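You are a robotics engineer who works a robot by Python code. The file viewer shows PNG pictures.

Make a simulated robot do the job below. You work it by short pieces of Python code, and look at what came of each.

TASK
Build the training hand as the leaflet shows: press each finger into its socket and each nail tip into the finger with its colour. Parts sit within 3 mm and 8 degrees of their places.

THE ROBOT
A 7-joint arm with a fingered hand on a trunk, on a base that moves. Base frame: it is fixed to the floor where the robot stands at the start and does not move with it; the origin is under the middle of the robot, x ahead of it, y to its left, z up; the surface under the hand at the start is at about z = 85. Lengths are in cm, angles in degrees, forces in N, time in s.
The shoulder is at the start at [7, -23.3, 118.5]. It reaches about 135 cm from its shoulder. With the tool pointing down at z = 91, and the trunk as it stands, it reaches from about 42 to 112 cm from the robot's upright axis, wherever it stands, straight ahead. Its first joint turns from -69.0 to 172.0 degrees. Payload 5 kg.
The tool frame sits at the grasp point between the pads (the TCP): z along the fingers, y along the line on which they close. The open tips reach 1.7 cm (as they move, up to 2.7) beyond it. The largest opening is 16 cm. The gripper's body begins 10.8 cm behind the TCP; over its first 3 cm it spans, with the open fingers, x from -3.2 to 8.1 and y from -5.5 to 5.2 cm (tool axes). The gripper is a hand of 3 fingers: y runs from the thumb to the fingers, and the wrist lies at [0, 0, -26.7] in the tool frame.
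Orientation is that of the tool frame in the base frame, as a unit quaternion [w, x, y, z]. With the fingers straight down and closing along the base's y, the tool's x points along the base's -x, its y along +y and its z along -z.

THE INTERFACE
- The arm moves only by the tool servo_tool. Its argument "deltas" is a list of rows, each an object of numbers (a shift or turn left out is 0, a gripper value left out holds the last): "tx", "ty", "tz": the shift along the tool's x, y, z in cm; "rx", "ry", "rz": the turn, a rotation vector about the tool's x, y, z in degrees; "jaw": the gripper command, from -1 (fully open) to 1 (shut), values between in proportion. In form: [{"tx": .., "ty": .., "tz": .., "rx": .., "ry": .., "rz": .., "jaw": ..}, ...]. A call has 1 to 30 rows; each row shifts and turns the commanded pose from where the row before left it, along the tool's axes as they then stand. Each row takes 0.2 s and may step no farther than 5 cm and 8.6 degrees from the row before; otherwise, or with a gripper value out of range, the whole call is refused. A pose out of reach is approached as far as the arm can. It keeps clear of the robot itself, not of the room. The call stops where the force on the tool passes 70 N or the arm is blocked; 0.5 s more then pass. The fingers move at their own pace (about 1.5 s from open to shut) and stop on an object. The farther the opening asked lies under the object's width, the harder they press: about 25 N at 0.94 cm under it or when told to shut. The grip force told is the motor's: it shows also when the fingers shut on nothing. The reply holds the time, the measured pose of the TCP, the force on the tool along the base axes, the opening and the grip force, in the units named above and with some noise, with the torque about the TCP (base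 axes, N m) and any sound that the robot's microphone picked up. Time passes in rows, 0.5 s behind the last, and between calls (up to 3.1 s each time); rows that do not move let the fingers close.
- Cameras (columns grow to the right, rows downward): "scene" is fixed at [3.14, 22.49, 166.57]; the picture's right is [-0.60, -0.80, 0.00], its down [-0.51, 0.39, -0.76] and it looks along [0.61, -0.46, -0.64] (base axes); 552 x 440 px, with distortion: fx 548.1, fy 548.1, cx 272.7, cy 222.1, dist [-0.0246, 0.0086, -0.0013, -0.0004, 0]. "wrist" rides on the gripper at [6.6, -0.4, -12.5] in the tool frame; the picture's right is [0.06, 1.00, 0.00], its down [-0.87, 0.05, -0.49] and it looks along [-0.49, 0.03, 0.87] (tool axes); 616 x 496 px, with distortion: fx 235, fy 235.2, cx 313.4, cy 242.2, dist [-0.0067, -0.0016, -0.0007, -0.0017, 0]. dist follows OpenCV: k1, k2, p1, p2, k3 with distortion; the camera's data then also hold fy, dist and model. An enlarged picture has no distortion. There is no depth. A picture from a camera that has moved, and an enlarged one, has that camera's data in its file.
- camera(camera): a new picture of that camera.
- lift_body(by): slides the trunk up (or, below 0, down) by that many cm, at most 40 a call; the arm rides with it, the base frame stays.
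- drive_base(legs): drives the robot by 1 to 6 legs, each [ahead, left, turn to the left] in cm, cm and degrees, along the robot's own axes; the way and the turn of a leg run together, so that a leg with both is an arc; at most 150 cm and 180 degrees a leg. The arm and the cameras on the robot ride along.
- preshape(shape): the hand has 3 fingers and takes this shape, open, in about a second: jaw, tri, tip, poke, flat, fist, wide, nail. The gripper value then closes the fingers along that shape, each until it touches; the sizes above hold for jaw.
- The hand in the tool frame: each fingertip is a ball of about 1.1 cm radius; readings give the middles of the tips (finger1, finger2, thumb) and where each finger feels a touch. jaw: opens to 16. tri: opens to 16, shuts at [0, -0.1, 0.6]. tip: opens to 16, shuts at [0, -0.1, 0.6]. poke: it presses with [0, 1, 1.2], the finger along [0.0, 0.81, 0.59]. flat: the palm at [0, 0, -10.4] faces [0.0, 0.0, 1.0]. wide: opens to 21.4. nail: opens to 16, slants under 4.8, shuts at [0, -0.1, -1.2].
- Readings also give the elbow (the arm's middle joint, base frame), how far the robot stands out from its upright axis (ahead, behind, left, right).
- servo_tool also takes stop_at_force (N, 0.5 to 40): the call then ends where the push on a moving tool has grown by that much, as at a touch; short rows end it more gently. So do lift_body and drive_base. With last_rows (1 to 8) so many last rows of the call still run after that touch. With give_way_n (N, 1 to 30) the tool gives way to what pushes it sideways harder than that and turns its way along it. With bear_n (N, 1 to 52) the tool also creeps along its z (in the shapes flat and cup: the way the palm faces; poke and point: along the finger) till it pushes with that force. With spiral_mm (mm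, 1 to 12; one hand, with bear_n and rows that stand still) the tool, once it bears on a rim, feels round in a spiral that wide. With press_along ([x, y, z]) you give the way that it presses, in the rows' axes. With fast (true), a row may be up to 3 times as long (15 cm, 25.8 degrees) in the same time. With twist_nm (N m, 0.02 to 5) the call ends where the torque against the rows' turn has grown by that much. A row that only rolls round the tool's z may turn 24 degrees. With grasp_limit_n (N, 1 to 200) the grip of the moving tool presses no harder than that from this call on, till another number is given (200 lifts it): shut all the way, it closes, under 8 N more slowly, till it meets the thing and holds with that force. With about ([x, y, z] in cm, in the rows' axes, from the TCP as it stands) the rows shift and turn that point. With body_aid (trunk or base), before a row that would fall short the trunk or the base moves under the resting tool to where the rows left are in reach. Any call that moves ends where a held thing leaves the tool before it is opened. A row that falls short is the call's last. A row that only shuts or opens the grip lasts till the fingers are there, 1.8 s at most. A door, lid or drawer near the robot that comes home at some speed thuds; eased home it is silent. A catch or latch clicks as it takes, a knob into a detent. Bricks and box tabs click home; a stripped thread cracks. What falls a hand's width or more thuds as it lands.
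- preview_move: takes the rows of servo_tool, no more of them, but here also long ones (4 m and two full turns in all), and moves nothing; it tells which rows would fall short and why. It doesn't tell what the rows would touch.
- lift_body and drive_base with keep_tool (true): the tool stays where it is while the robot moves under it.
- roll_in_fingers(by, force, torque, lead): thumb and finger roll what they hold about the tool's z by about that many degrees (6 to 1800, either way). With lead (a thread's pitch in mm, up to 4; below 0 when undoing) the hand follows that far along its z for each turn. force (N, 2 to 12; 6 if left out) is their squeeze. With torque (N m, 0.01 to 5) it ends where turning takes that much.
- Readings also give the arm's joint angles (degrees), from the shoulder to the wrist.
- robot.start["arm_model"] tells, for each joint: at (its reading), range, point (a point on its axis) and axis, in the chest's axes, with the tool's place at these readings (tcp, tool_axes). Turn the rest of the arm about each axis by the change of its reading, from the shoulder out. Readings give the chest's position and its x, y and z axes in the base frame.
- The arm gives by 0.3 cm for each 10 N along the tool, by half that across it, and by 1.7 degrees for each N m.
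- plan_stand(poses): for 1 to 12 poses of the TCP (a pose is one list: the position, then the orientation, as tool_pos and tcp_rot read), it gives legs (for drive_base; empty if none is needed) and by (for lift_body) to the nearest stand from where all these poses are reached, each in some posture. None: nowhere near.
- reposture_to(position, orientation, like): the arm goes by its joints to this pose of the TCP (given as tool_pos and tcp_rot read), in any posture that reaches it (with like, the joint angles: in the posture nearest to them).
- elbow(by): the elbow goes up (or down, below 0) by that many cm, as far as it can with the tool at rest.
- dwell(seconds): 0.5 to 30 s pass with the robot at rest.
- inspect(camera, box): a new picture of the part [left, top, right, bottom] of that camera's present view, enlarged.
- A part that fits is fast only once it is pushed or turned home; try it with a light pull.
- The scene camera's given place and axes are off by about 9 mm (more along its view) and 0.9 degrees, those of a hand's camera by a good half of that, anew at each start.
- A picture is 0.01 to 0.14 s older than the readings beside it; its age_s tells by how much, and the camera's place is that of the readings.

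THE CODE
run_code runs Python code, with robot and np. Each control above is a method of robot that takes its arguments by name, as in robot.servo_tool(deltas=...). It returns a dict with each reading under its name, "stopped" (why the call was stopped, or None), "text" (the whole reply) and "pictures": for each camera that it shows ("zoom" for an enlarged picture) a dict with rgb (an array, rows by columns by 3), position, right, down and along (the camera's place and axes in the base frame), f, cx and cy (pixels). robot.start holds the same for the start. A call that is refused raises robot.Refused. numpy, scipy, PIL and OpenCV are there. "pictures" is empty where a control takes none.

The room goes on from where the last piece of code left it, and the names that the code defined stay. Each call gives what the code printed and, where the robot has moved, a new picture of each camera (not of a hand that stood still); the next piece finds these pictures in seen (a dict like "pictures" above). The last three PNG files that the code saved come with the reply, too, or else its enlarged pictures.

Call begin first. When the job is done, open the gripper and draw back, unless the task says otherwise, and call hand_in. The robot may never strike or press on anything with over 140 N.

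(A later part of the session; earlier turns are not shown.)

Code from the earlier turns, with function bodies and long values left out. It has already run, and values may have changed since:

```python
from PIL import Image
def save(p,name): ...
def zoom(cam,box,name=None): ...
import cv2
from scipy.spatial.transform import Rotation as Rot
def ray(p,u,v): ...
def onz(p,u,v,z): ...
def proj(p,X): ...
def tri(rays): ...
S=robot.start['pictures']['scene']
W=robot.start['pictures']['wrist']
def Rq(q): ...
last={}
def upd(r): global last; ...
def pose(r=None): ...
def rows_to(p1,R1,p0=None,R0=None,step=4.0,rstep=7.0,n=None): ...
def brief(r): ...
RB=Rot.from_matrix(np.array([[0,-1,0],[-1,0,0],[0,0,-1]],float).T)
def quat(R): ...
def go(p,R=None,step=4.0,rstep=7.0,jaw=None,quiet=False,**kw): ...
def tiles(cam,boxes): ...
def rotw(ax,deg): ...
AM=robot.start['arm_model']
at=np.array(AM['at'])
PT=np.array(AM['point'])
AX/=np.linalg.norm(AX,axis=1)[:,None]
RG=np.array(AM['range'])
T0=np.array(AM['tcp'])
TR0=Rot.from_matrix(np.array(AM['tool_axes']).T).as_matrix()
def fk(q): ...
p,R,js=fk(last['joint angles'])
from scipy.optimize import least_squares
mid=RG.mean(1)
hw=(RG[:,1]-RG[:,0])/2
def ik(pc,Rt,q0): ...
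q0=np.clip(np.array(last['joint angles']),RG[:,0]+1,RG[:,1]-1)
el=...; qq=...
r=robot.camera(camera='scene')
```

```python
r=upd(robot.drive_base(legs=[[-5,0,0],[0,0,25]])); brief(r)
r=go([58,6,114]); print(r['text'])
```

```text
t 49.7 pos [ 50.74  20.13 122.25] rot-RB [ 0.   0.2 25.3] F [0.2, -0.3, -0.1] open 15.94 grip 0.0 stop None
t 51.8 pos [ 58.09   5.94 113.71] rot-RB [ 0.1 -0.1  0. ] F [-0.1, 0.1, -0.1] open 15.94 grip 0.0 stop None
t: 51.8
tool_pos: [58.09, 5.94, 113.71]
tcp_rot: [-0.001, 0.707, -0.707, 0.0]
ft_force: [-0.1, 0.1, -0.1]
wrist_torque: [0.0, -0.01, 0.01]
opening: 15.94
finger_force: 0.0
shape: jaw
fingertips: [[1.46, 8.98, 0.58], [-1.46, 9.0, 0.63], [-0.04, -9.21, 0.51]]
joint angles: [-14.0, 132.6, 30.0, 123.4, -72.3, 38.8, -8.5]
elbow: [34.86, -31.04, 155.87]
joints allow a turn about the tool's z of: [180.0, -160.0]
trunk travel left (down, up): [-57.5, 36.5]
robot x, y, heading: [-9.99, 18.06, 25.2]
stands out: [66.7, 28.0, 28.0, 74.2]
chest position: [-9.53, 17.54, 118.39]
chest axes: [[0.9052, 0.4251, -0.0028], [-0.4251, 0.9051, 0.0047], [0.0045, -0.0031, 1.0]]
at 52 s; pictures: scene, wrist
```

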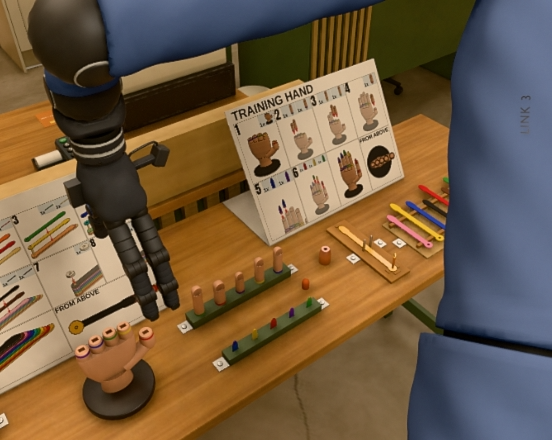

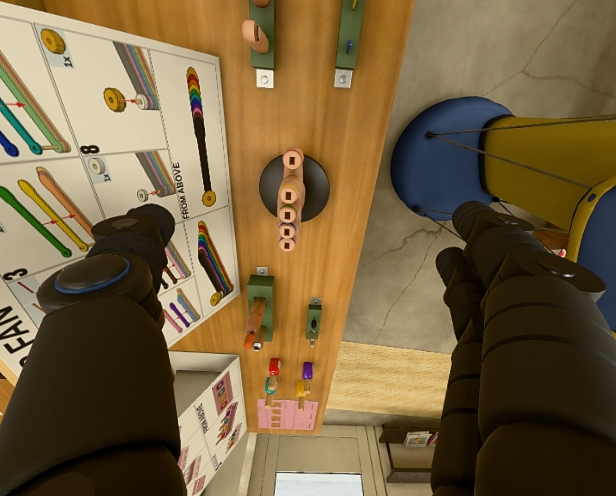

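```python
views=[]
sift=cv2.SIFT_create(nfeatures=1200,contrastThreshold=0.015)
WB=[[170,0,416,198],[170,190,416,388],[0,0,246,198]]
def cal(p,R):
    go(p,R,quiet=True); upd(robot.dwell(seconds=0.6)); brief(last); return tiles('wrist',WB)
cal([58,6,114],RB)
cal([60,14,112],RB)
cal([60,8,114],rotw([0,0,1],45)*RB)
cal([60,4,114],rotw([0,0,1],90)*RB)
cal([58,2,114],rotw([0,0,1],-35)*RB)
cal([58,4,112],rotw([1,0,0],-20)*RB)
cal([62,0,112],rotw([0,1,0],-18)*RB)
cal([60,-8,106],RB)
cal([60,-18,103],RB)
print(last['text'])
```

```text
t 52.9 pos [ 57.93   6.05 114.07] rot-RB [ 0.1 -0.1  0. ] F [0.1, -0.01, -0.11] open 15.94 grip 0.0 stop None
t 54.6 pos [ 60.17  14.06 112.07] rot-RB [-0.1  0.1  0.2] F [-0.12, -0.1, 0.03] open 15.94 grip 0.1 stop None
t 57.5 pos [ 59.81   8.06 114.14] rot-RB [-0.1  0.2 44.6] F [-0.13, 0.2, -0.22] open 15.94 grip 0.1 stop None
t 60.1 pos [ 59.9    3.92 113.99] rot-RB [ 0.1 -0.3 90.1] F [-0.13, 0.02, -0.07] open 15.94 grip 0.1 stop None
t 65.2 pos [ 58.24   2.1  113.99] rot-RB [  0.2  -0.  -35.1] F [-0.26, 0.28, 0.18] open 15.94 grip 0.1 stop None
t 67.5 pos [ 57.9    3.81 111.93] rot-RB [-20.2   0.2   0.2] F [-0.09, -0.05, -0.14] open 15.94 grip 0.1 stop None
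t 69.3 pos [ 61.98  -0.05 112.  ] rot-RB [ -0.2 -18.4  -0. ] F [-0.05, 0.08, 0.34] open 15.94 grip 0.0 stop None
t 71.0 pos [ 59.91  -7.67 106.07] rot-RB [0.2 0.2 0. ] F [-0.25, 0.08, 0.02] open 15.94 grip 0.1 stop None
t 73.3 pos [ 60.09 -18.3  102.97] rot-RB [0.2 0.2 0. ] F [0.25, 0.03, 0.37] open 15.94 grip 0.0 stop None
t: 73.3
tool_pos: [60.09, -18.3, 102.97]
tcp_rot: [0.0, 0.707, -0.707, -0.002]
ft_force: [-0.6, -0.2, -0.2]
mean force: [0.25, 0.03, 0.37]
wrist_torque: [-0.02, 0.03, 0.0]
opening: 15.94
finger_force: 0.0
shape: jaw
fingertips: [[1.46, 8.98, 0.58], [-1.46, 9.0, 0.63], [-0.04, -9.21, 0.51]]
joint angles: [7.9, 125.0, -11.2, 122.1, -68.6, 27.7, -33.4]
elbow: [25.46, -42.26, 150.51]
trunk travel left (down, up): [-57.5, 36.5]
robot x, y, heading: [-9.99, 18.06, 25.2]
stands out: [58.2, 28.0, 28.0, 80.4]
chest position: [-9.47, 17.38, 118.66]
chest axes: [[0.9051, 0.4252, -0.0018], [-0.4252, 0.9051, 0.0058], [0.0041, -0.0044, 1.0]]
at 73 s; pictures: scene, wrist, 137_zoom.png, 138_zoom.png, 139_zoom.png
```

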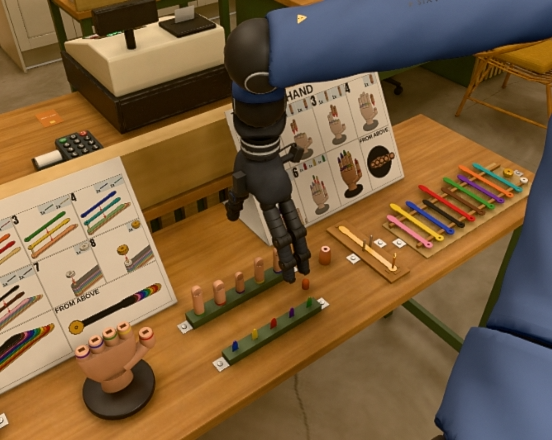

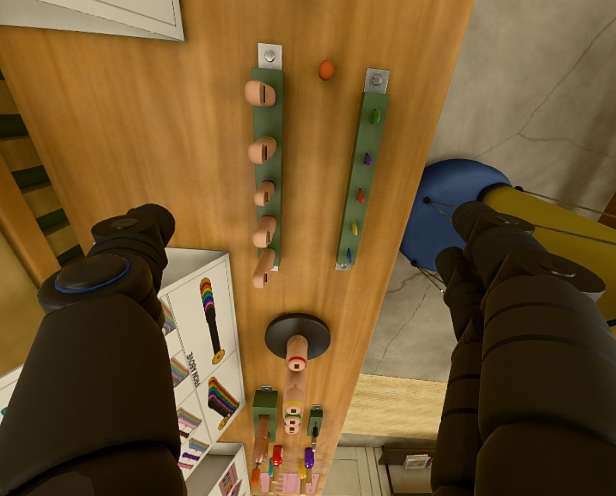

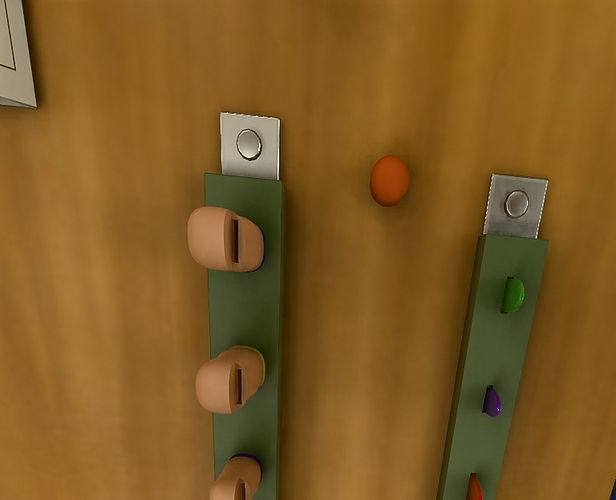

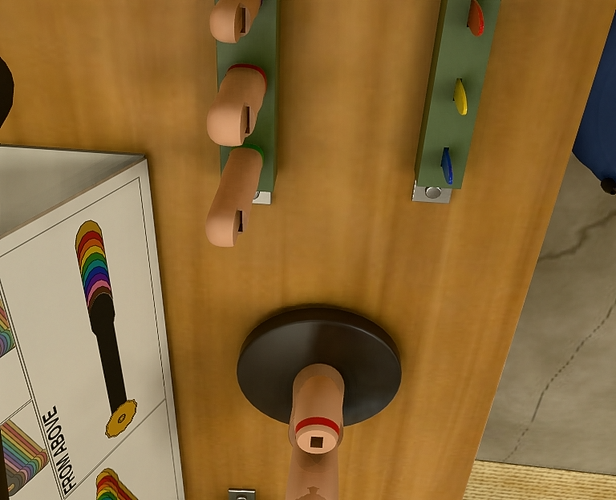

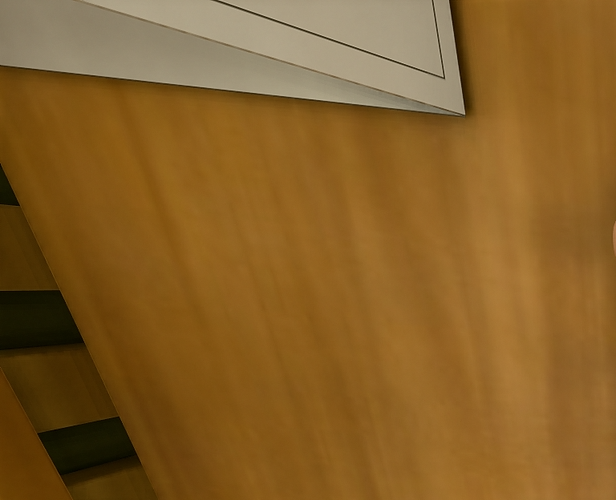

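```python
from scipy.sparse import lil_matrix
bf=cv2.BFMatcher()
def skew(t): return np.array([[0,-t[2],t[1]],[t[2],0,-t[0]],[-t[1],t[0],0]])
def orth(R):
    u,s,vt=np.linalg.svd(R); return u@vt
for v in views: v['R']=orth(v['R'])
def match(a,b,gate=0.04):
    m=bf.knnMatch(a['des'],b['des'],k=2)
    g=[(x.queryIdx,x.trainIdx) for x,y in m if x.distance<0.75*y.distance]
    if len(g)<12: return np.zeros((0,2),int)
    g=np.array(g);pa=a['pts'][g[:,0]];pb=b['pts'][g[:,1]]
    da=np.c_[pa,np.ones(len(g))]@a['R'].T;db=np.c_[pb,np.ones(len(g))]@b['R'].T
    da/=np.linalg.norm(da,axis=1)[:,None];db/=np.linalg.norm(db,axis=1)[:,None]
    t=b['pos']-a['pos']; n=np.cross(da,db); 
    dist=np.abs(n@t)/np.linalg.norm(n,axis=1).clip(1e-6)
    ok=(dist<1.5)&(np.linalg.norm(pa-pb,axis=1)>0.01)
    g=g[ok]
    if len(g)<12: return np.zeros((0,2),int)
    E,mask=cv2.findEssentialMat(a['pts'][g[:,0]],b['pts'][g[:,1]],np.eye(3),cv2.RANSAC,0.999,0.002)
    return g[mask.ravel()>0]
par={}
def find(x):
    while par.setdefault(x,x)!=x: x=par[x]
    return x
for i in range(len(views)):
    row=[]
    for j in range(i+1,len(views)):
        g=match(views[i],views[j]); row.append(len(g))
        for a,b in g: par[find((i,a))]=find((j,b))
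    print(i,row)
tr={}
for x in list(par): tr.setdefault(find(x),[]).append(x)
tracks=[];X0=[]
for t in tr.values():
    if len(t)<3 or len({i for i,_ in t})!=len(t): continue
    rs=[]
    for i,a in t:
        d=views[i]['R']@np.r_[views[i]['pts'][a],1]; rs.append((views[i]['pos'],d/np.linalg.norm(d)))
    X,e=tri(rs)
    if max(e)<1.2 and 80<X[2]<115 and 40<X[0]<100: tracks.append(t);X0.append(X)
X0=np.array(X0);print(len(tracks))
oi=np.array([i for t in tracks for i,a in t]);ok_=np.array([k for k,t in enumerate(tracks) for _ in t]);ouv=np.array([views[i]['pts'][a] for t in tracks for i,a in t])
nv=len(views)
def unpack(x):
    he=x[:6];dv=x[7:7+6*nv].reshape(nv,6);X=x[7+6*nv:].reshape(-1,3)
    Rs=np.array([Rot.from_rotvec(dv[i,:3]).as_matrix()@v['R']@Rot.from_rotvec(he[:3]).as_matrix() for i,v in enumerate(views)])
    ps=np.array([v['pos']+v['R']@he[3:]+dv[i,3:] for i,v in enumerate(views)])
    return he,dv,X,Rs,ps
def res(x):
    he,dv,X,Rs,ps=unpack(x)
    c=np.einsum('nji,nj->ni',Rs[oi],X[ok_]-ps[oi])
    e=(c[:,:2]/c[:,2:]*(1+x[6])-ouv)/0.001
    nn=np.linalg.norm(e,axis=1,keepdims=True); e=e/np.sqrt(1+nn/1.5)
    return np.r_[e.ravel(),(dv/np.array([.001]*3+[.03]*3)).ravel(),x[6]/0.01]
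x0=np.r_[np.zeros(7+6*nv),X0.ravel()]
def solve(x,it=25):
    lam=1e-3
    import scipy.sparse as sp, scipy.sparse.linalg as spl
    for _ in range(it):
        r0=res(x);cols=[]
        m=7+6*nv
        Jc=np.zeros((len(r0),m))
        for k in range(m):
            y=x.copy();y[k]+=1e-6;Jc[:,k]=(res(y)-r0)/1e-6
        Jp=lil_matrix((len(r0),len(x)-m))
        for a in range(3):
            y=x.copy();y[m+a::3]+=1e-5;d=(res(y)-r0)/1e-5
            rr=np.arange(2*len(oi));Jp[rr,np.repeat(ok_,2)*3+a]=d[:2*len(oi)]
        J=sp.hstack([sp.csr_matrix(Jc),Jp.tocsr()]).tocsr();H=(J.T@J).tocsc();g=J.T@r0
        while lam<1e4:
            dx=spl.spsolve(H+lam*sp.diags(H.diagonal())*1e-3,-g)
            if (res(x+dx)**2).sum()<(r0**2).sum(): x=x+dx;lam/=5;break
            lam*=10
        else: break
    return x
x=solve(x0)
he,dv,X,Rs,ps=unpack(x)
e=np.linalg.norm(res(x)[:2*len(oi)].reshape(-1,2),axis=1)
print('he',np.degrees(he[:3]),he[3:],'fscale',x[6],'med',np.median(e),np.percentile(e,90));print(np.c_[np.degrees(dv[:,:3]),dv[:,3:]],np.bincount(oi))
```

```text
0 [246, 165, 31, 168, 173, 147, 78, 50]
1 [174, 20, 110, 85, 94, 53, 25]
2 [152, 140, 124, 123, 61, 24]
3 [17, 35, 19, 17, 15]
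4 [63, 200, 44, 8]
5 [70, 39, 22]
6 [54, 13]
7 [87]
8 []
205
he [-0.092  0.227 -0.151] [-0.018  0.056  0.673] fscale 0.0008343522462727278 med 0.4485083500005489 1.2860596499577868
[[ 0.002  0.056 -0.042 -0.041 -0.017  0.026]
 [ 0.076 -0.066  0.008  0.015  0.036  0.052]
 [ 0.005 -0.015 -0.025 -0.005 -0.035  0.021]
 [-0.033  0.002  0.04  -0.011  0.02  -0.035]
 [-0.083  0.05  -0.035 -0.02  -0.02  -0.021]
 [-0.001 -0.023 -0.011  0.021  0.014 -0.011]
 [-0.06   0.085  0.037  0.029  0.004 -0.066]
 [ 0.047 -0.072 -0.014  0.023 -0.013  0.025]
 [ 0.03   0.002  0.031 -0.01   0.011  0.009]] [133 112 105  21 136  71 132  37  10]
at 73 s; pictures: none, as the robot has not moved
```

```python
HE=he.copy();FS=1+x[6]
SC=np.zeros(6)
def fix(p,cam):
    q=dict(p);R=orth(np.array([p['right'],p['down'],p['along']]).T)
    h=HE if cam=='wrist' else SC
    q['position']=np.array(p['position'])+R@h[3:];R=R@Rot.from_rotvec(h[:3]).as_matrix()
    q['right'],q['down'],q['along']=R.T
    if cam=='wrist':
        q['f']=p['f']*FS
        if 'fy' in p:q['fy']=p['fy']*FS
    q['raw']={k:v for k,v in p.items() if k!='rgb'};q['cam']=cam;q['tool']=pose()
    return q
def wcam():
    p,R=pose();M=R.as_matrix()
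    q=dict(W);q.pop('rgb')
    Rw=orth(np.array([W['right'],W['down'],W['along']]).T);p0,R0=pose(robot.start);M0=R0.as_matrix()
    Rc=M@M0.T@Rw;q['position']=p+M@M0.T@(np.array(W['position'])-p0);q['right'],q['down'],q['along']=Rc.T
    return fix(q,'wrist')
def look(cam,X,mag=6,name=None):
    c=wcam() if cam=='wrist' else fix(S,'scene')
    w,h=(616,496) if cam=='wrist' else (552,440)
    u,v=proj(c,X);bw,bh=w/mag,h/mag
    l=np.clip(u-bw/2,0,w-bw);t=np.clip(v-bh/2,0,h-bh)
    z=fix(zoom(cam,[round(l),round(t),round(l+bw),round(t+bh)]),cam)
    if name: save(z,name)
    return z
def settle(p,R=None,tol=0.04,n=3,quiet=False,**kw):
    R=RB if R is None else R
    r=go(p,R,quiet=True,**kw)
    for i in range(n):
        pp,RR=pose()
        if r['stopped'] or (np.linalg.norm(pp-p)<tol and np.degrees((RR*R.inv()).magnitude())<0.2): break
        r=go(p,R,quiet=True)
    if not quiet: brief(r)
    return r
settle([60,-18,112]);settle([60,17,110])
upd(robot.dwell(seconds=0.5))
hA=look('wrist',[60,12.5,99],2.5,'a.png')
settle([56,8,110],rotw([0,0,1],30)*RB);upd(robot.dwell(seconds=0.5))
hB=look('wrist',[60,12.5,99],3,'b.png')
hS=fix(zoom('scene',[68,308,160,382],'c.png'),'scene')
```

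```text
t 76.6 pos [ 60.01 -18.03 111.98] rot-RB [0.2 0.2 0. ] F [0.1, -0.4, 0.3] open 15.94 grip 0.0 stop None
t 82.0 pos [ 59.75  17.   110.18] rot-RB [ 0.2 -0.2  0.1] F [0.0, 1.0, 0.1] open 15.94 grip 0.1 stop None
t 85.9 pos [ 56.11   7.86 110.2 ] rot-RB [ 0.1 -0.1 30.4] F [0.0, -0.1, -0.3] open 15.94 grip 0.1 stop None
at 86 s; pictures: scene, wrist, a.png, b.png, c.png
```

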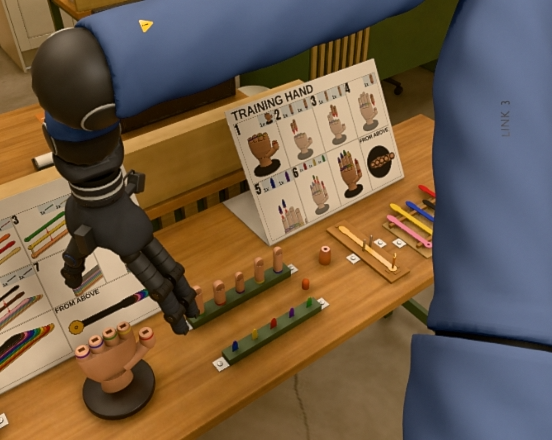

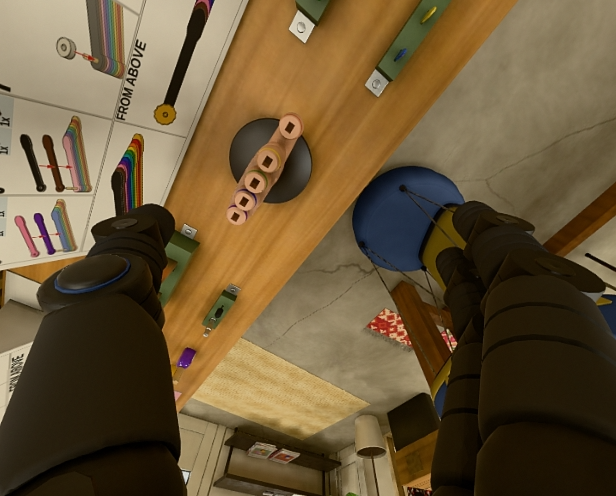

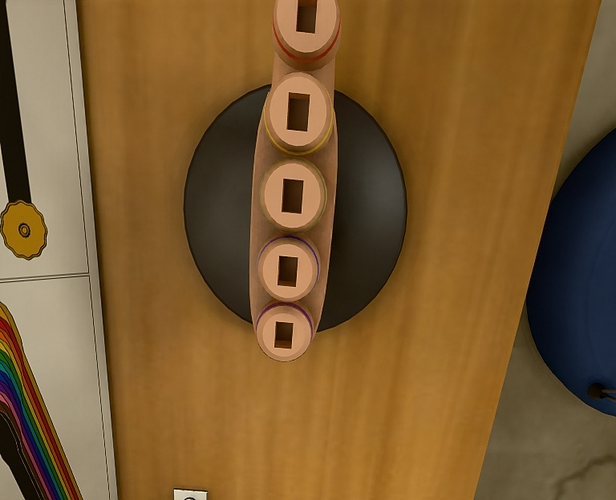

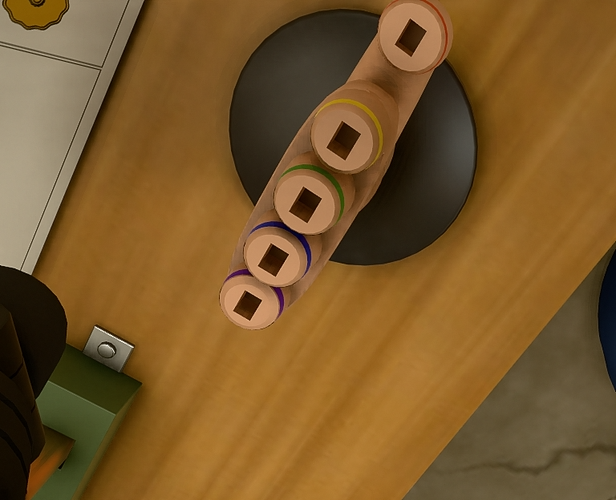

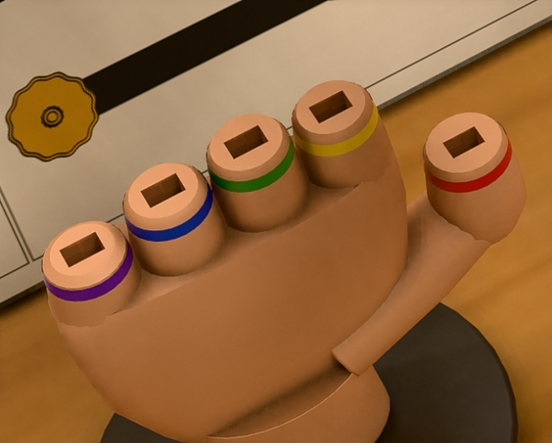

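```python
def quad(z,c,rad=30,thr=0.72):
    g=z['rgb'][...,0].astype(np.float32);k=4
    x0,y0=int(c[0]-rad),int(c[1]-rad)
    M=np.array([[k,0,-k*x0],[0,k,-k*y0]],float)
    sub=cv2.warpAffine(g,M,(2*rad*k,2*rad*k),flags=cv2.INTER_CUBIC,borderMode=cv2.BORDER_REPLICATE)
    hi=np.percentile(sub,85)
    m=(sub<thr*hi).astype(np.uint8);n,lab=cv2.connectedComponents(m);l=lab[int((c[1]-y0)*k),int((c[0]-x0)*k)]
    cnt=max(cv2.findContours((lab==l).astype(np.uint8),cv2.RETR_EXTERNAL,cv2.CHAIN_APPROX_NONE)[0],key=len)
    hull=cv2.convexHull(cnt)
    for e in np.linspace(0.01,0.1,20):
        ap=cv2.approxPolyDP(hull,e*cv2.arcLength(hull,True),True)
        if len(ap)==4:break
    ap=ap[:,0].astype(float);P=cnt[:,0].astype(float);L=[]
    for i in range(4):
        a,b=ap[i],ap[(i+1)%4];d=(b-a)/np.linalg.norm(b-a);s=(P-a)@d/np.linalg.norm(b-a);nn=np.abs((P-a)@[-d[1],d[0]])
        vx,vy,px,py=cv2.fitLine(P[(s>.15)&(s<.85)&(nn<8)].astype(np.float32),cv2.DIST_HUBER,0,.01,.01).ravel();L.append(np.cross([px,py,1],[px+vx,py+vy,1]))
    C=np.array([np.cross(L[i-1],L[i]) for i in range(4)]);C=C[:,:2]/C[:,2:]
    return C/k+[x0,y0]
def order(z,C,zz):
    P=np.array([onz(z,*c,zz) for c in C]);d=P-P.mean(0);return C[np.argsort(np.arctan2(d[:,1],d[:,0]))]
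cols=['purple','blue','green','yellow','red']
cA=[(284,335),(288,271),(293,196),(298,112),None];cB=[(247,305),(274,261),(305,205),(344,140),(411,36)];cS=[(83,250),(163,189),(245,143),(330,107),(464,142)]
upd(robot.dwell(seconds=0.5))
for i in range(3):
    r=go([60,10,110],RB)
upd(robot.dwell(seconds=0.5));brief(last)
hC=look('wrist',[60,12,99],3,'a.png')
for i,c in enumerate(cols[:4]):
    qa=order(hA,quad(hA,cA[i]),99);qb=order(hB,quad(hB,cB[i]),99)
    P=[tri([ray(hA,*a),ray(hB,*b)]) for a,b in zip(qa,qb)]
    print(c,np.array([p for p,e in P]).round(2).tolist(),[e[0] for p,e in P])
```

```text
t 88.3 pos [ 60.05  10.07 109.91] rot-RB [ 0.6  0.2 -0.2] F [1.1, 0.7, 0.4] open 15.94 grip 0.0 stop None
t 88.9 pos [ 59.9    9.92 110.02] rot-RB [-0.4 -0.1  0.2] F [0.5, 0.4, 0.6] open 15.94 grip 0.1 stop None
t 89.5 pos [ 59.98  10.02 110.06] rot-RB [-0.   0.2 -0.2] F [-0.5, -0.6, -0.6] open 15.94 grip 0.1 stop None
t 90.0 pos [ 59.98  10.03 110.07] rot-RB [-0.1  0.1 -0.2] F [0.13, 0.09, 0.1] open 15.94 grip 0.0 stop None
purple [[60.52, 14.89, 99.25], [61.17, 14.86, 99.28], [61.19, 15.82, 99.24], [60.54, 15.83, 99.24]] [0.064, 0.068, 0.07, 0.065]
blue [[60.47, 12.57, 99.92], [61.12, 12.55, 99.94], [61.14, 13.51, 99.9], [60.49, 13.52, 99.89]] [0.064, 0.067, 0.066, 0.062]
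green [[60.43, 10.27, 100.2], [61.07, 10.25, 100.2], [61.09, 11.2, 100.18], [60.44, 11.21, 100.17]] [0.064, 0.065, 0.066, 0.062]
yellow [[60.38, 7.98, 99.98], [61.02, 7.96, 99.98], [61.04, 8.91, 99.95], [60.4, 8.92, 99.93]] [0.061, 0.065, 0.065, 0.062]
at 90 s; pictures: scene, wrist, a.png
```

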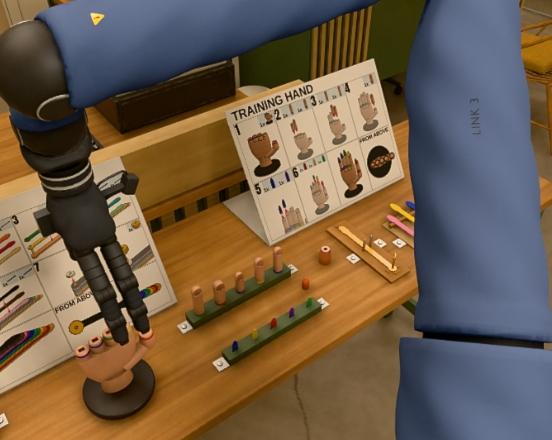

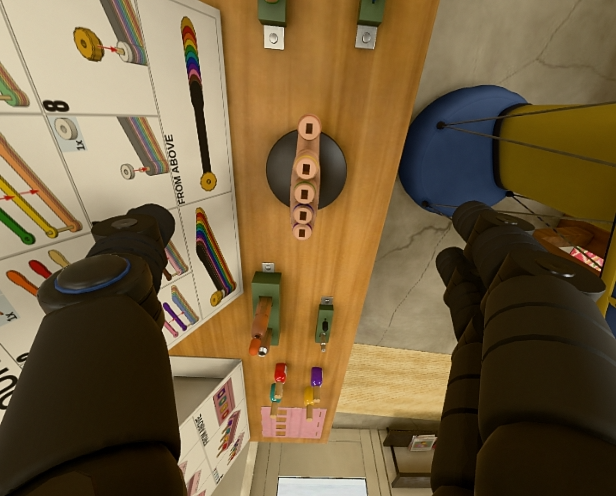

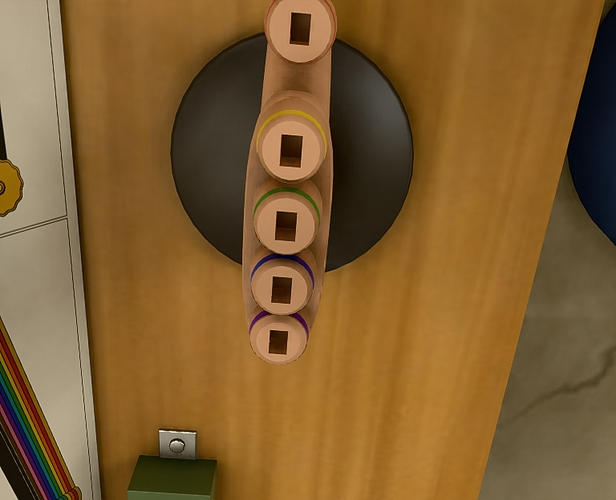

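```python
go([60,-10,110]); settle([63,-14,101],n=1);upd(robot.dwell(seconds=0.5))
fy=[-25,-21,-16.8,-12.6,-8.5]
fA=[look('wrist',[65,y,90],4) for y in fy]
Image.fromarray(np.hstack([z['rgb'] for z in fA[:3]])).save('a.png')
fA_all=look('wrist',[65,-17,90],1.8,'b.png')
nA_all=look('wrist',[54.3,-17,87],2,'c.png')
```

```text
t 91.6 pos [ 59.9  -10.16 109.87] rot-RB [ 0.2  0.1 -0.2] F [-0.1, 0.4, 0.0] open 15.94 grip 0.1 stop None
t 93.0 pos [ 63.14 -14.02 100.91] rot-RB [-0.3 -0.2  0.4] F [0.0, -0.3, 0.2] open 15.94 grip 0.1 stop None
at 93 s; pictures: scene, wrist, a.png, b.png, c.png
```

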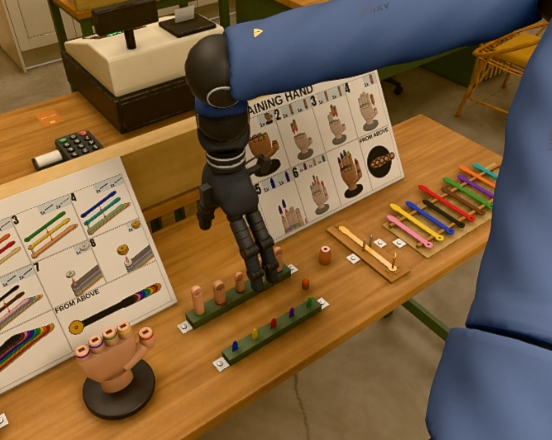

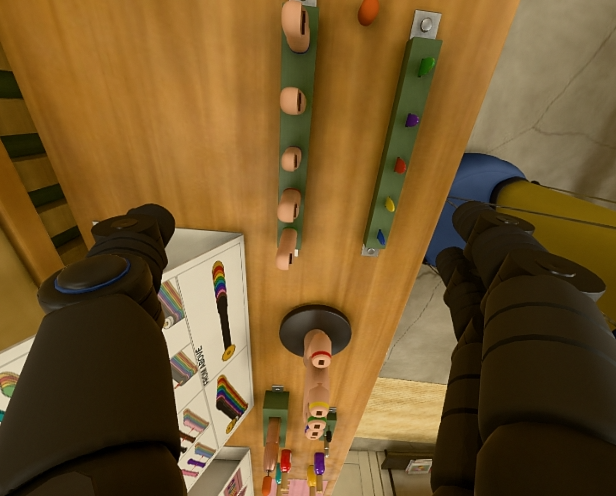

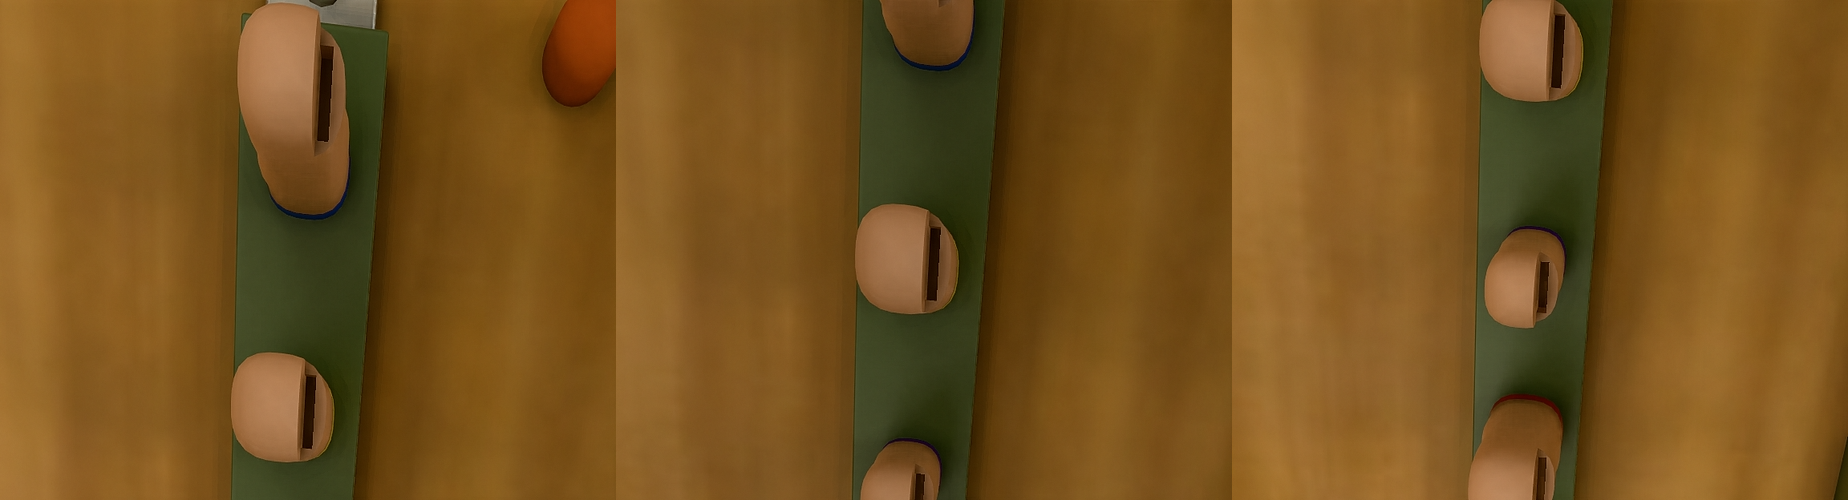

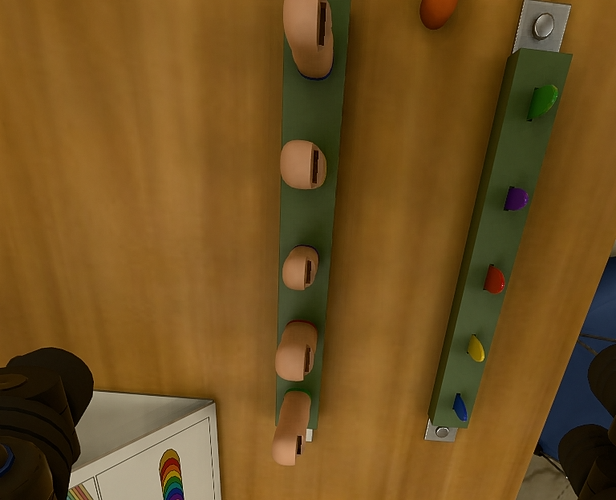

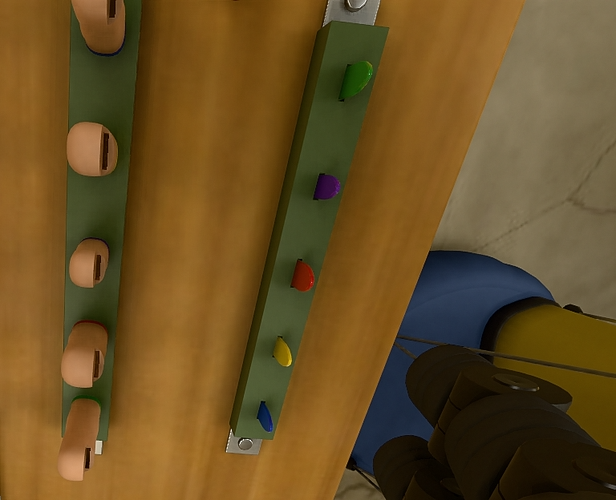

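```python
R0=rotw([0,0,1],-90)*RB
go([55,-17,104],RB)
R1=rotw([0,1,0],-20)*R0
print(robot.preview_move(deltas=rows_to([55,-17,99],R1))['text'])
go([55,-17,104],R1);go([55,-17,99],R1);upd(robot.dwell(seconds=0.6));brief(last)
fB_all=look('wrist',[65,-17,90],2.2,'a.png')
nB_all=look('wrist',[54.3,-17,87],2,'b.png')
fB=[look('wrist',[65,y,90],6) for y in fy]
nB=[look('wrist',[54.3,y,87.5],6) for y in fy]
Image.fromarray(np.vstack([np.hstack([z['rgb'][::-1,::-1][:,150:466] for z in fB[::-1]]),np.hstack([z['rgb'][::-1,::-1][:,150:466] for z in nB[::-1]])])).save('c.png')
```

```text
t 94.6 pos [ 55.06 -16.94 104.09] rot-RB [ 0.3 -0.2 -0.2] F [-0.4, 0.2, 0.3] open 15.94 grip 0.1 stop None
every row is in reach
fingertips at the last pose, as now bent (base frame): [[53.7, -8.0, 97.9], [56.5, -8.0, 98.9], [55.1, -26.2, 98.6]]
t 97.8 pos [ 54.89 -16.88 103.91] rot-RB [ 15.6 -15.6 -88.8] F [-0.9, -0.1, 0.7] open 15.94 grip 0.2 stop None
t 99.2 pos [ 55.11 -17.18  99.04] rot-RB [ 15.7 -16.1 -89.1] F [0.0, -0.3, -0.8] open 15.94 grip 0.1 stop None
t 99.8 pos [ 55.09 -17.18  99.06] rot-RB [ 15.7 -16.1 -89.1] F [0.02, 0.27, 0.05] open 15.94 grip 0.1 stop None
at 100 s; pictures: scene, wrist, a.png, b.png, c.png
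```

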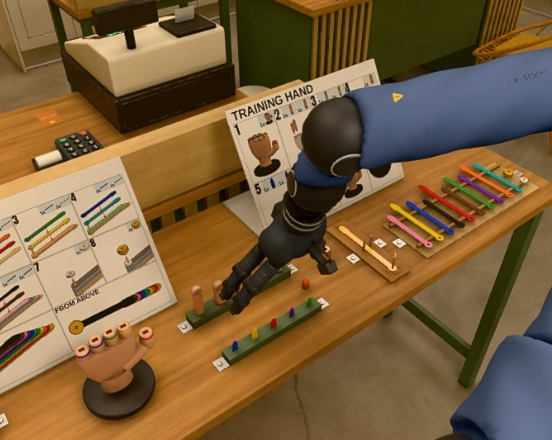

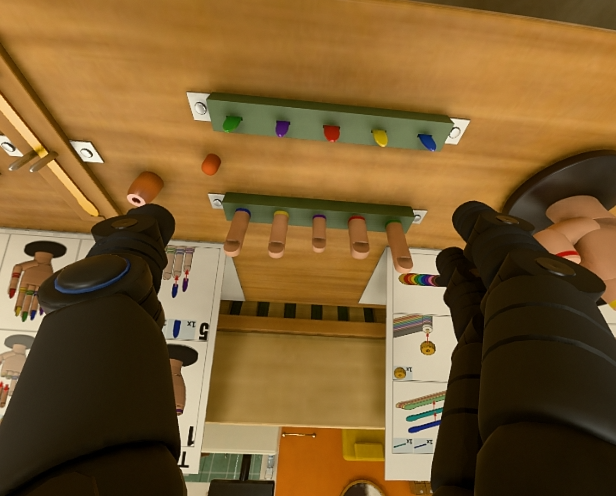

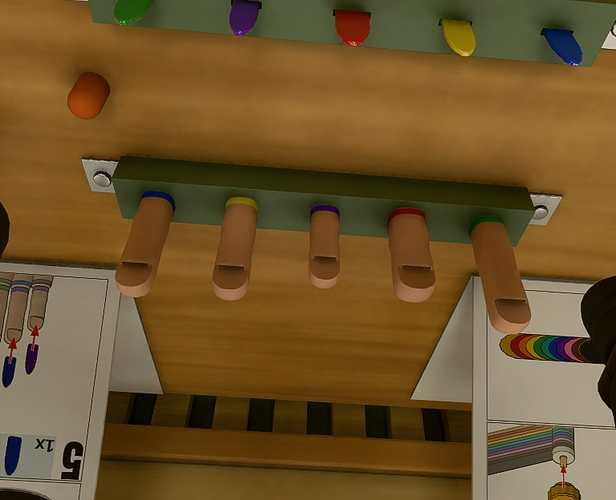

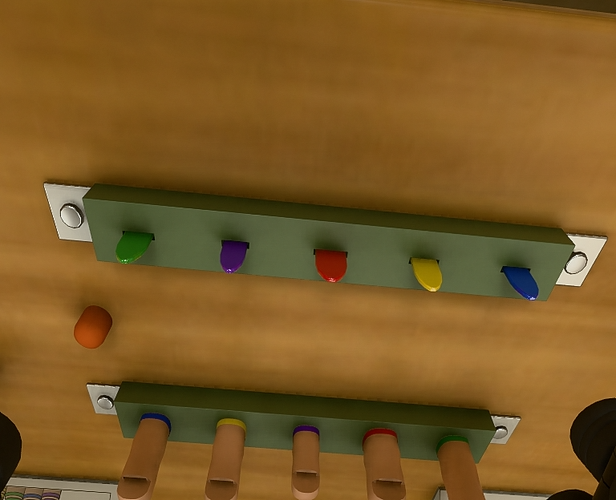

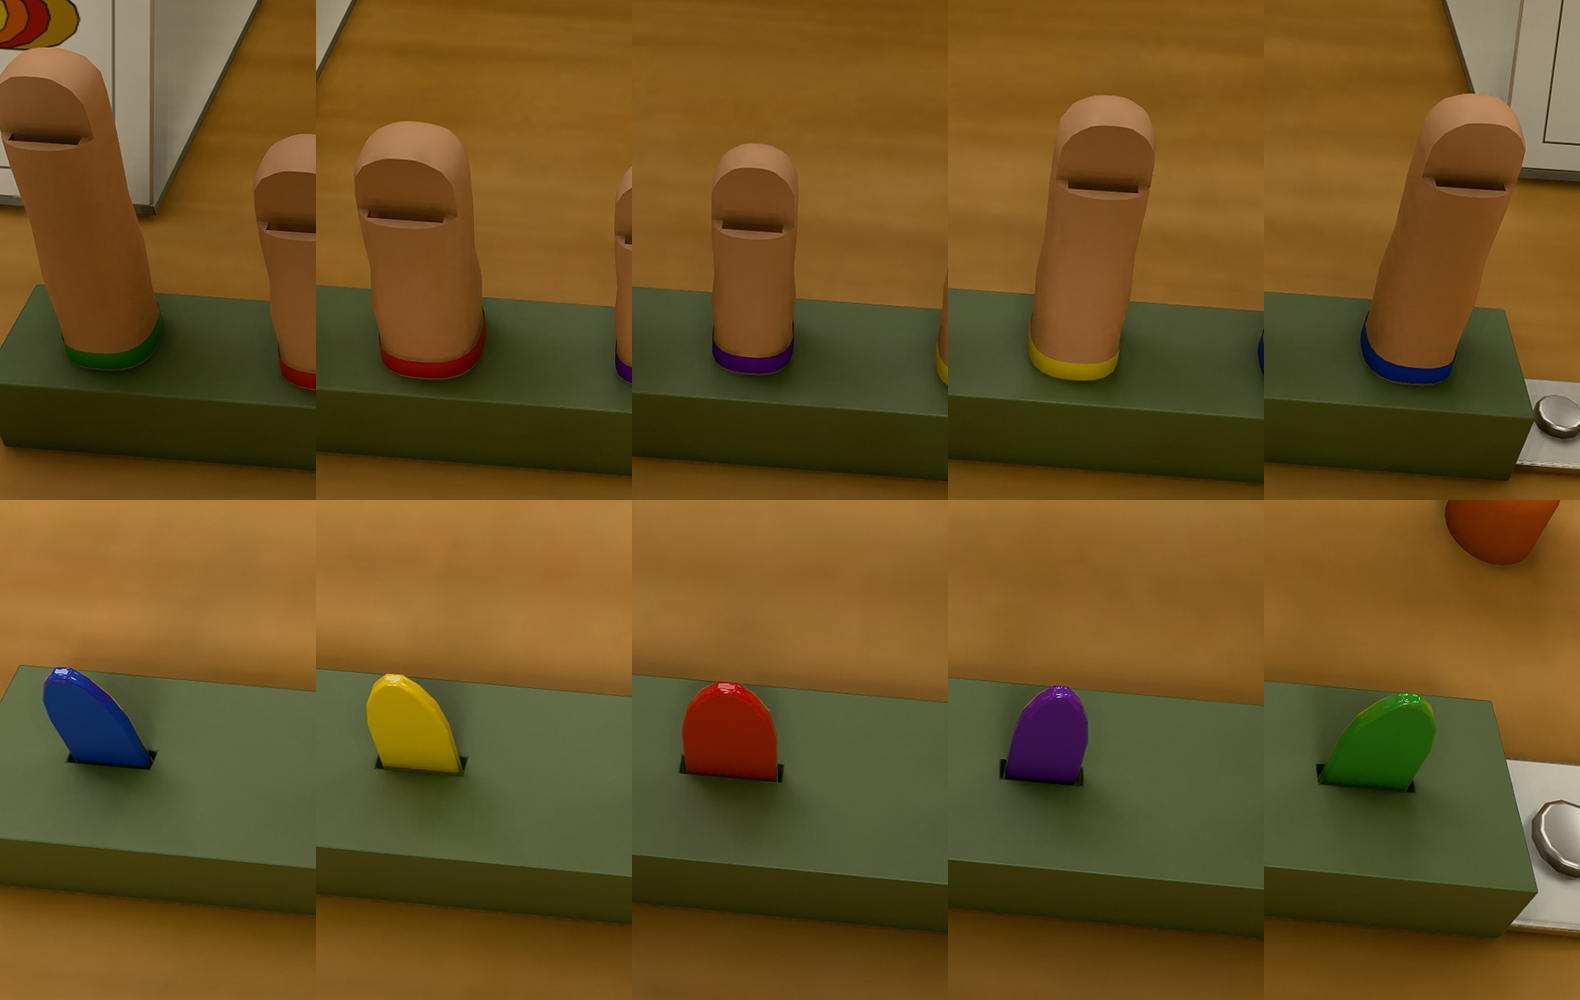

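```python
go([55,-17,106],R1);go([58,-30,112],RB);upd(robot.dwell(seconds=0.5))
sZ=[fix(zoom('scene',b),'scene') for b in ([172,270,264,344],[225,235,317,309],[208,305,300,379],[255,270,347,344])]
Image.fromarray(np.vstack([np.hstack([sZ[0]['rgb'],sZ[1]['rgb']]),np.hstack([sZ[2]['rgb'],sZ[3]['rgb']])])).save('a.png')
print([z['rgb'].shape for z in sZ+fB+[fA_all,nA_all,fB_all,nB_all]])
```

```text
t 101.3 pos [ 54.95 -16.97 105.93] rot-RB [ 15.7 -15.4 -89.1] F [0.0, 0.3, -0.9] open 15.94 grip 0.0 stop None
t 104.6 pos [ 58.03 -29.87 112.13] rot-RB [-0.2  0.2  0.1] F [-0.9, -0.3, 0.4] open 15.94 grip 0.0 stop None
[(443, 552, 3), (443, 552, 3), (443, 552, 3), (443, 552, 3), (500, 616, 3), (500, 616, 3), (500, 616, 3), (500, 616, 3), (500, 616, 3), (500, 616, 3), (500, 616, 3), (500, 616, 3), (500, 616, 3)]
at 105 s; pictures: scene, wrist, a.png
```

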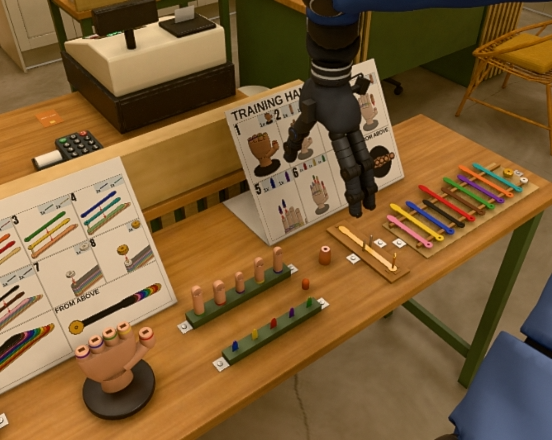

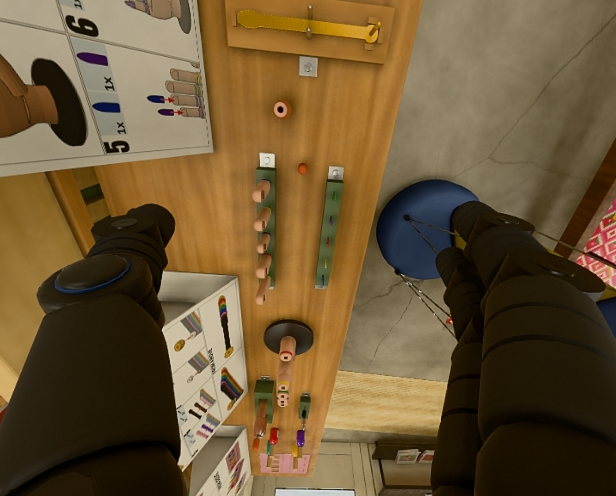

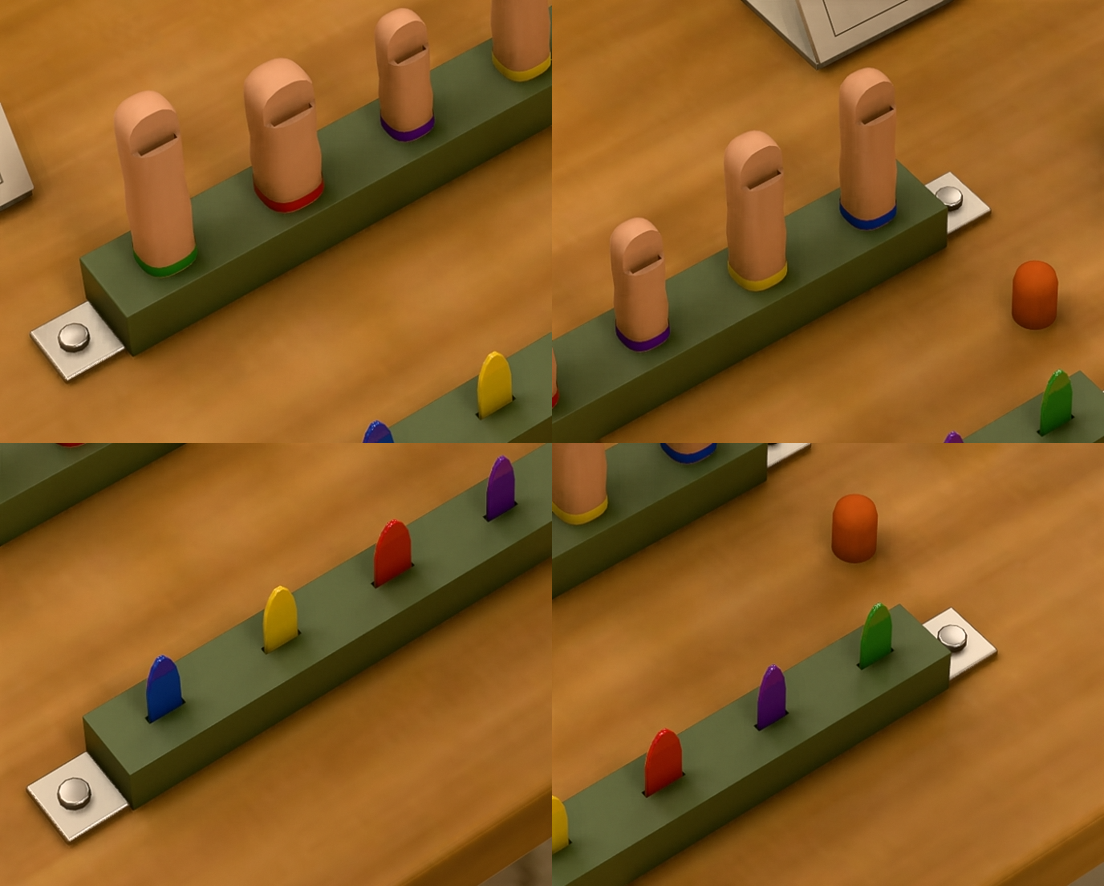

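```python
obs=[]
def ob(z,name,u,v): obs.append((z,name,float(u),float(v)))
def rp(k,X,Y): return 615-(X-316*k+150),499-Y
v8=[fix(z,'wrist') for z in views[8]['zs']]
ob(sZ[0],'Ff+',80,259);ob(sZ[0],'Fn+',128,318);ob(sZ[1],'Fn-',395,209);ob(sZ[1],'Ff-',346,160)
ob(sZ[2],'Nf+',83,274);ob(sZ[2],'Nn+',130,332);ob(sZ[3],'Nn-',398,211);ob(sZ[3],'Nf-',349,161)
ob(v8[0],'Ff-',205,173);ob(v8[0],'Fn-',286,181);ob(v8[0],'Nf-',484,235);ob(v8[0],'Nn-',549,240);ob(v8[1],'Nn+',461,189)
ob(fA[0],'Fn-',388,33);ob(nA_all,'Nf-',331,21);ob(nA_all,'Nn-',389,27);ob(nA_all,'Nn+',273,439);ob(fA_all,'Fn+',318,429)
ob(fB[4],'Ff+',*rp(0,38,286));ob(fB[0],'Ff-',*rp(4,1504,310));ob(fB[0],'Fn-',*rp(4,1533,417))
ob(nB[4],'Nf+',*rp(0,20,165));ob(nB[0],'Nf-',*rp(4,1492,201));ob(nB[0],'Nn-',*rp(4,1538,391))
ob(nB_all,'Nn+',575,246);ob(fB_all,'Fn+',534,208)
cC=[(278,342),(282,290),(286,226),(291,150),(300,29)]
for z,cs in ((hA,cA),(hB,cB),(hC,cC),(hS,cS)):
    for c,uv in zip(cols,cs):
        if uv is None: continue
        q=order(z,quad(z,uv,rad=28 if z is not hS else 30),99)
        for k in range(4): ob(z,c+str(k),*q[k])
# front edge ends of the slots (+y end, -y end)
rack=['blue','yellow','purple','red','green']
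for c,k,a,b in [('green',0,(8,141),(80,145)),('red',1,(366,217),(444,222)),('purple',2,(722,229),(782,233)),('yellow',3,(1068,188),(1139,193)),('blue',4,(1434,186),(1505,190))]:
    z=fB[4-k];ob(z,'s+'+c,*rp(k,*a));ob(z,'s-'+c,*rp(k,*b))
for c,z,a,b in [('green',sZ[0],(140,156),(177,137)),('red',sZ[0],(274,127),(312,107)),('purple',sZ[0],(398,64),(426,49)),('yellow',sZ[1],(198,190),(229,173)),('blue',sZ[1],(311,126),(341,110))]:
    ob(z,'s+'+c,*a);ob(z,'s-'+c,*b)
for c,z,a,b in [('blue',fA[0],(329,142),(333,46)),('yellow',fA[1],(937-616,300),(941-616,228)),('purple',fA[2],(1546-1232,313),(1549-1232,262))]:
    ob(z,'s+'+c,*a);ob(z,'s-'+c,*b)
for c,k,a,b in [('blue',0,(66,762),(152,769)),('yellow',1,(375,768),(464,775)),('red',2,(679,773),(783,782)),('purple',3,(1000,779),(1083,786)),('green',4,(1316,783),(1414,793))]:
    z=nB[4-k];ob(z,'n+'+c,*rp(k,a[0],a[1]-500));ob(z,'n-'+c,*rp(k,b[0],b[1]-500))
for c,z,a,b in [('blue',sZ[2],(150,280),(185,260)),('yellow',sZ[2],(266,210),(301,191)),('red',sZ[2],(376,144),(415,122)),('purple',sZ[3],(207,288),(237,271)),('green',sZ[3],(310,226),(342,207))]:
    ob(z,'n+'+c,*a);ob(z,'n-'+c,*b)
def joint():
    names=sorted({o[1] for o in obs});keys=sorted({tuple(np.round(o[0]['raw']['position'],1)) for o in obs if o[0]['cam']=='wrist'})
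    X0=np.array([tri([ray(z,u,v) for z,n,u,v in obs if n==nm])[0] for nm in names])
    pi=np.array([names.index(o[1]) for o in obs]);ki=np.array([keys.index(tuple(np.round(o[0]['raw']['position'],1))) if o[0]['cam']=='wrist' else -1 for o in obs])
    P=np.array([o[0]['raw']['position'] for o in obs]);R=np.array([orth(np.array([o[0]['raw'][k] for k in ('right','down','along')]).T) for o in obs])
    uv=np.array([[(u-z['cx'])/z['f'],(v-z['cy'])/z['f']] for z,n,u,v in obs]);ff=np.array([o[0]['f'] for o in obs])
    nk=len(keys)
    def f(x):
        h=np.vstack([x[12:12+6*nk].reshape(nk,6)+x[:6],x[6:12]]);X=x[12+6*nk:].reshape(-1,3)
        c=np.einsum('nji,nj->ni',R,X[pi]-P)-h[ki,3:];c=Rot.from_rotvec(h[ki,:3]).inv().apply(c)
        e=(c[:,:2]/c[:,2:]-uv)*ff[:,None]
        return np.r_[e.ravel(),(x[:6]-he)/np.array([.001]*3+[.05]*3),x[6:12]/np.array([.016]*3+[.9]*3),(x[12:12+6*nk].reshape(nk,6)/np.array([.0012]*3+[.04]*3)).ravel()]
    s=least_squares(f,np.r_[HE,SC,np.zeros(6*nk),X0.ravel()],loss='soft_l1',x_scale='jac')
    e=np.linalg.norm(s.fun[:2*len(obs)].reshape(-1,2),axis=1)
    print('med',np.median(e),[(o[1],o[0]['cam'],round(a,1)) for o,a in zip(obs,e) if a>2.5])
    print('HE',np.degrees(s.x[:3]),s.x[3:6],'SC',np.degrees(s.x[6:9]),s.x[9:12]);d=s.x[12:12+6*nk].reshape(nk,6);print(np.c_[keys,np.degrees(d[:,:3]),d[:,3:]])
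    return s.x[:6],s.x[6:12],dict(zip(names,s.x[12+6*nk:].reshape(-1,3)))
HE2,SC2,PTS=joint()
for k in PTS:
    if k[0] in 'FN':print(k,PTS[k])
for c in cols:
    q=np.array([PTS[c+str(k)] for k in range(4)]);print(c,'socket',q.mean(0),'slot',(PTS['s+'+c]+PTS['s-'+c])/2,PTS['s+'+c]-PTS['s-'+c],'nail',(PTS['n+'+c]+PTS['n-'+c])/2,PTS['n+'+c]-PTS['n-'+c])
```

```text
med 0.1960157988242947 [('Fn-', 'wrist', np.float64(4.9)), ('Nf-', 'wrist', np.float64(2.6))]
HE [-0.106  0.243 -0.119] [-0.006  0.057  0.684] SC [-0.419 -0.028  0.74 ] [-0.058 -0.348 -0.031]
[[ 44.6   -17.4   108.5    -0.02   -0.012   0.031  -0.013  -0.      0.024]
 [ 59.7     2.4   122.4     0.013  -0.065  -0.007  -0.061  -0.003  -0.041]
 [ 60.4    10.3   122.7    -0.048   0.02    0.002   0.015   0.026   0.107]
 [ 60.5   -25.    115.3    -0.08   -0.006  -0.012  -0.011   0.057   0.013]
 [ 60.5     3.4   122.5     0.034   0.039   0.017   0.053  -0.045  -0.   ]
 [ 63.6   -20.4   113.5     0.07    0.041   0.011   0.019  -0.024  -0.064]]
Ff+ [66.937 -4.641 87.225]
Ff- [ 66.467 -27.531  87.255]
Fn+ [63.978 -4.619 87.198]
Fn- [ 63.576 -27.444  87.241]
Nf+ [55.738 -5.398 87.095]
Nf- [ 55.383 -26.347  86.996]
Nn+ [53.199 -5.367 87.039]
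Nn- [ 52.82  -26.298  86.98 ]
purple socket [60.865 15.428 99.198] slot [ 64.708 -16.033  90.86 ] [0.015 1.105 0.003] nail [ 54.015 -19.996  87.129] [-0.018  1.203  0.08 ]
blue socket [60.818 13.13  99.805] slot [ 64.462 -25.2    92.161] [ 0.003  1.223 -0.002] nail [54.292 -7.451 87.09 ] [-0.035  1.264  0.112]
green socket [ 60.772  10.832 100.014] slot [64.77  -6.847 92.853] [-0.003  1.305  0.01 ] nail [ 53.854 -24.091  87.334] [0.001 1.377 0.082]
yellow socket [60.724  8.534 99.727] slot [ 64.519 -20.619  91.973] [ 0.024  1.223 -0.006] nail [ 54.207 -11.64   87.112] [-0.039  1.298  0.125]
red socket [60.667  5.4   95.845] slot [ 64.557 -11.432  91.282] [-0.037  1.431  0.052] nail [ 54.099 -15.829  87.183] [-0.023  1.511  0.11 ]
at 105 s; pictures: none, as the robot has not moved
```

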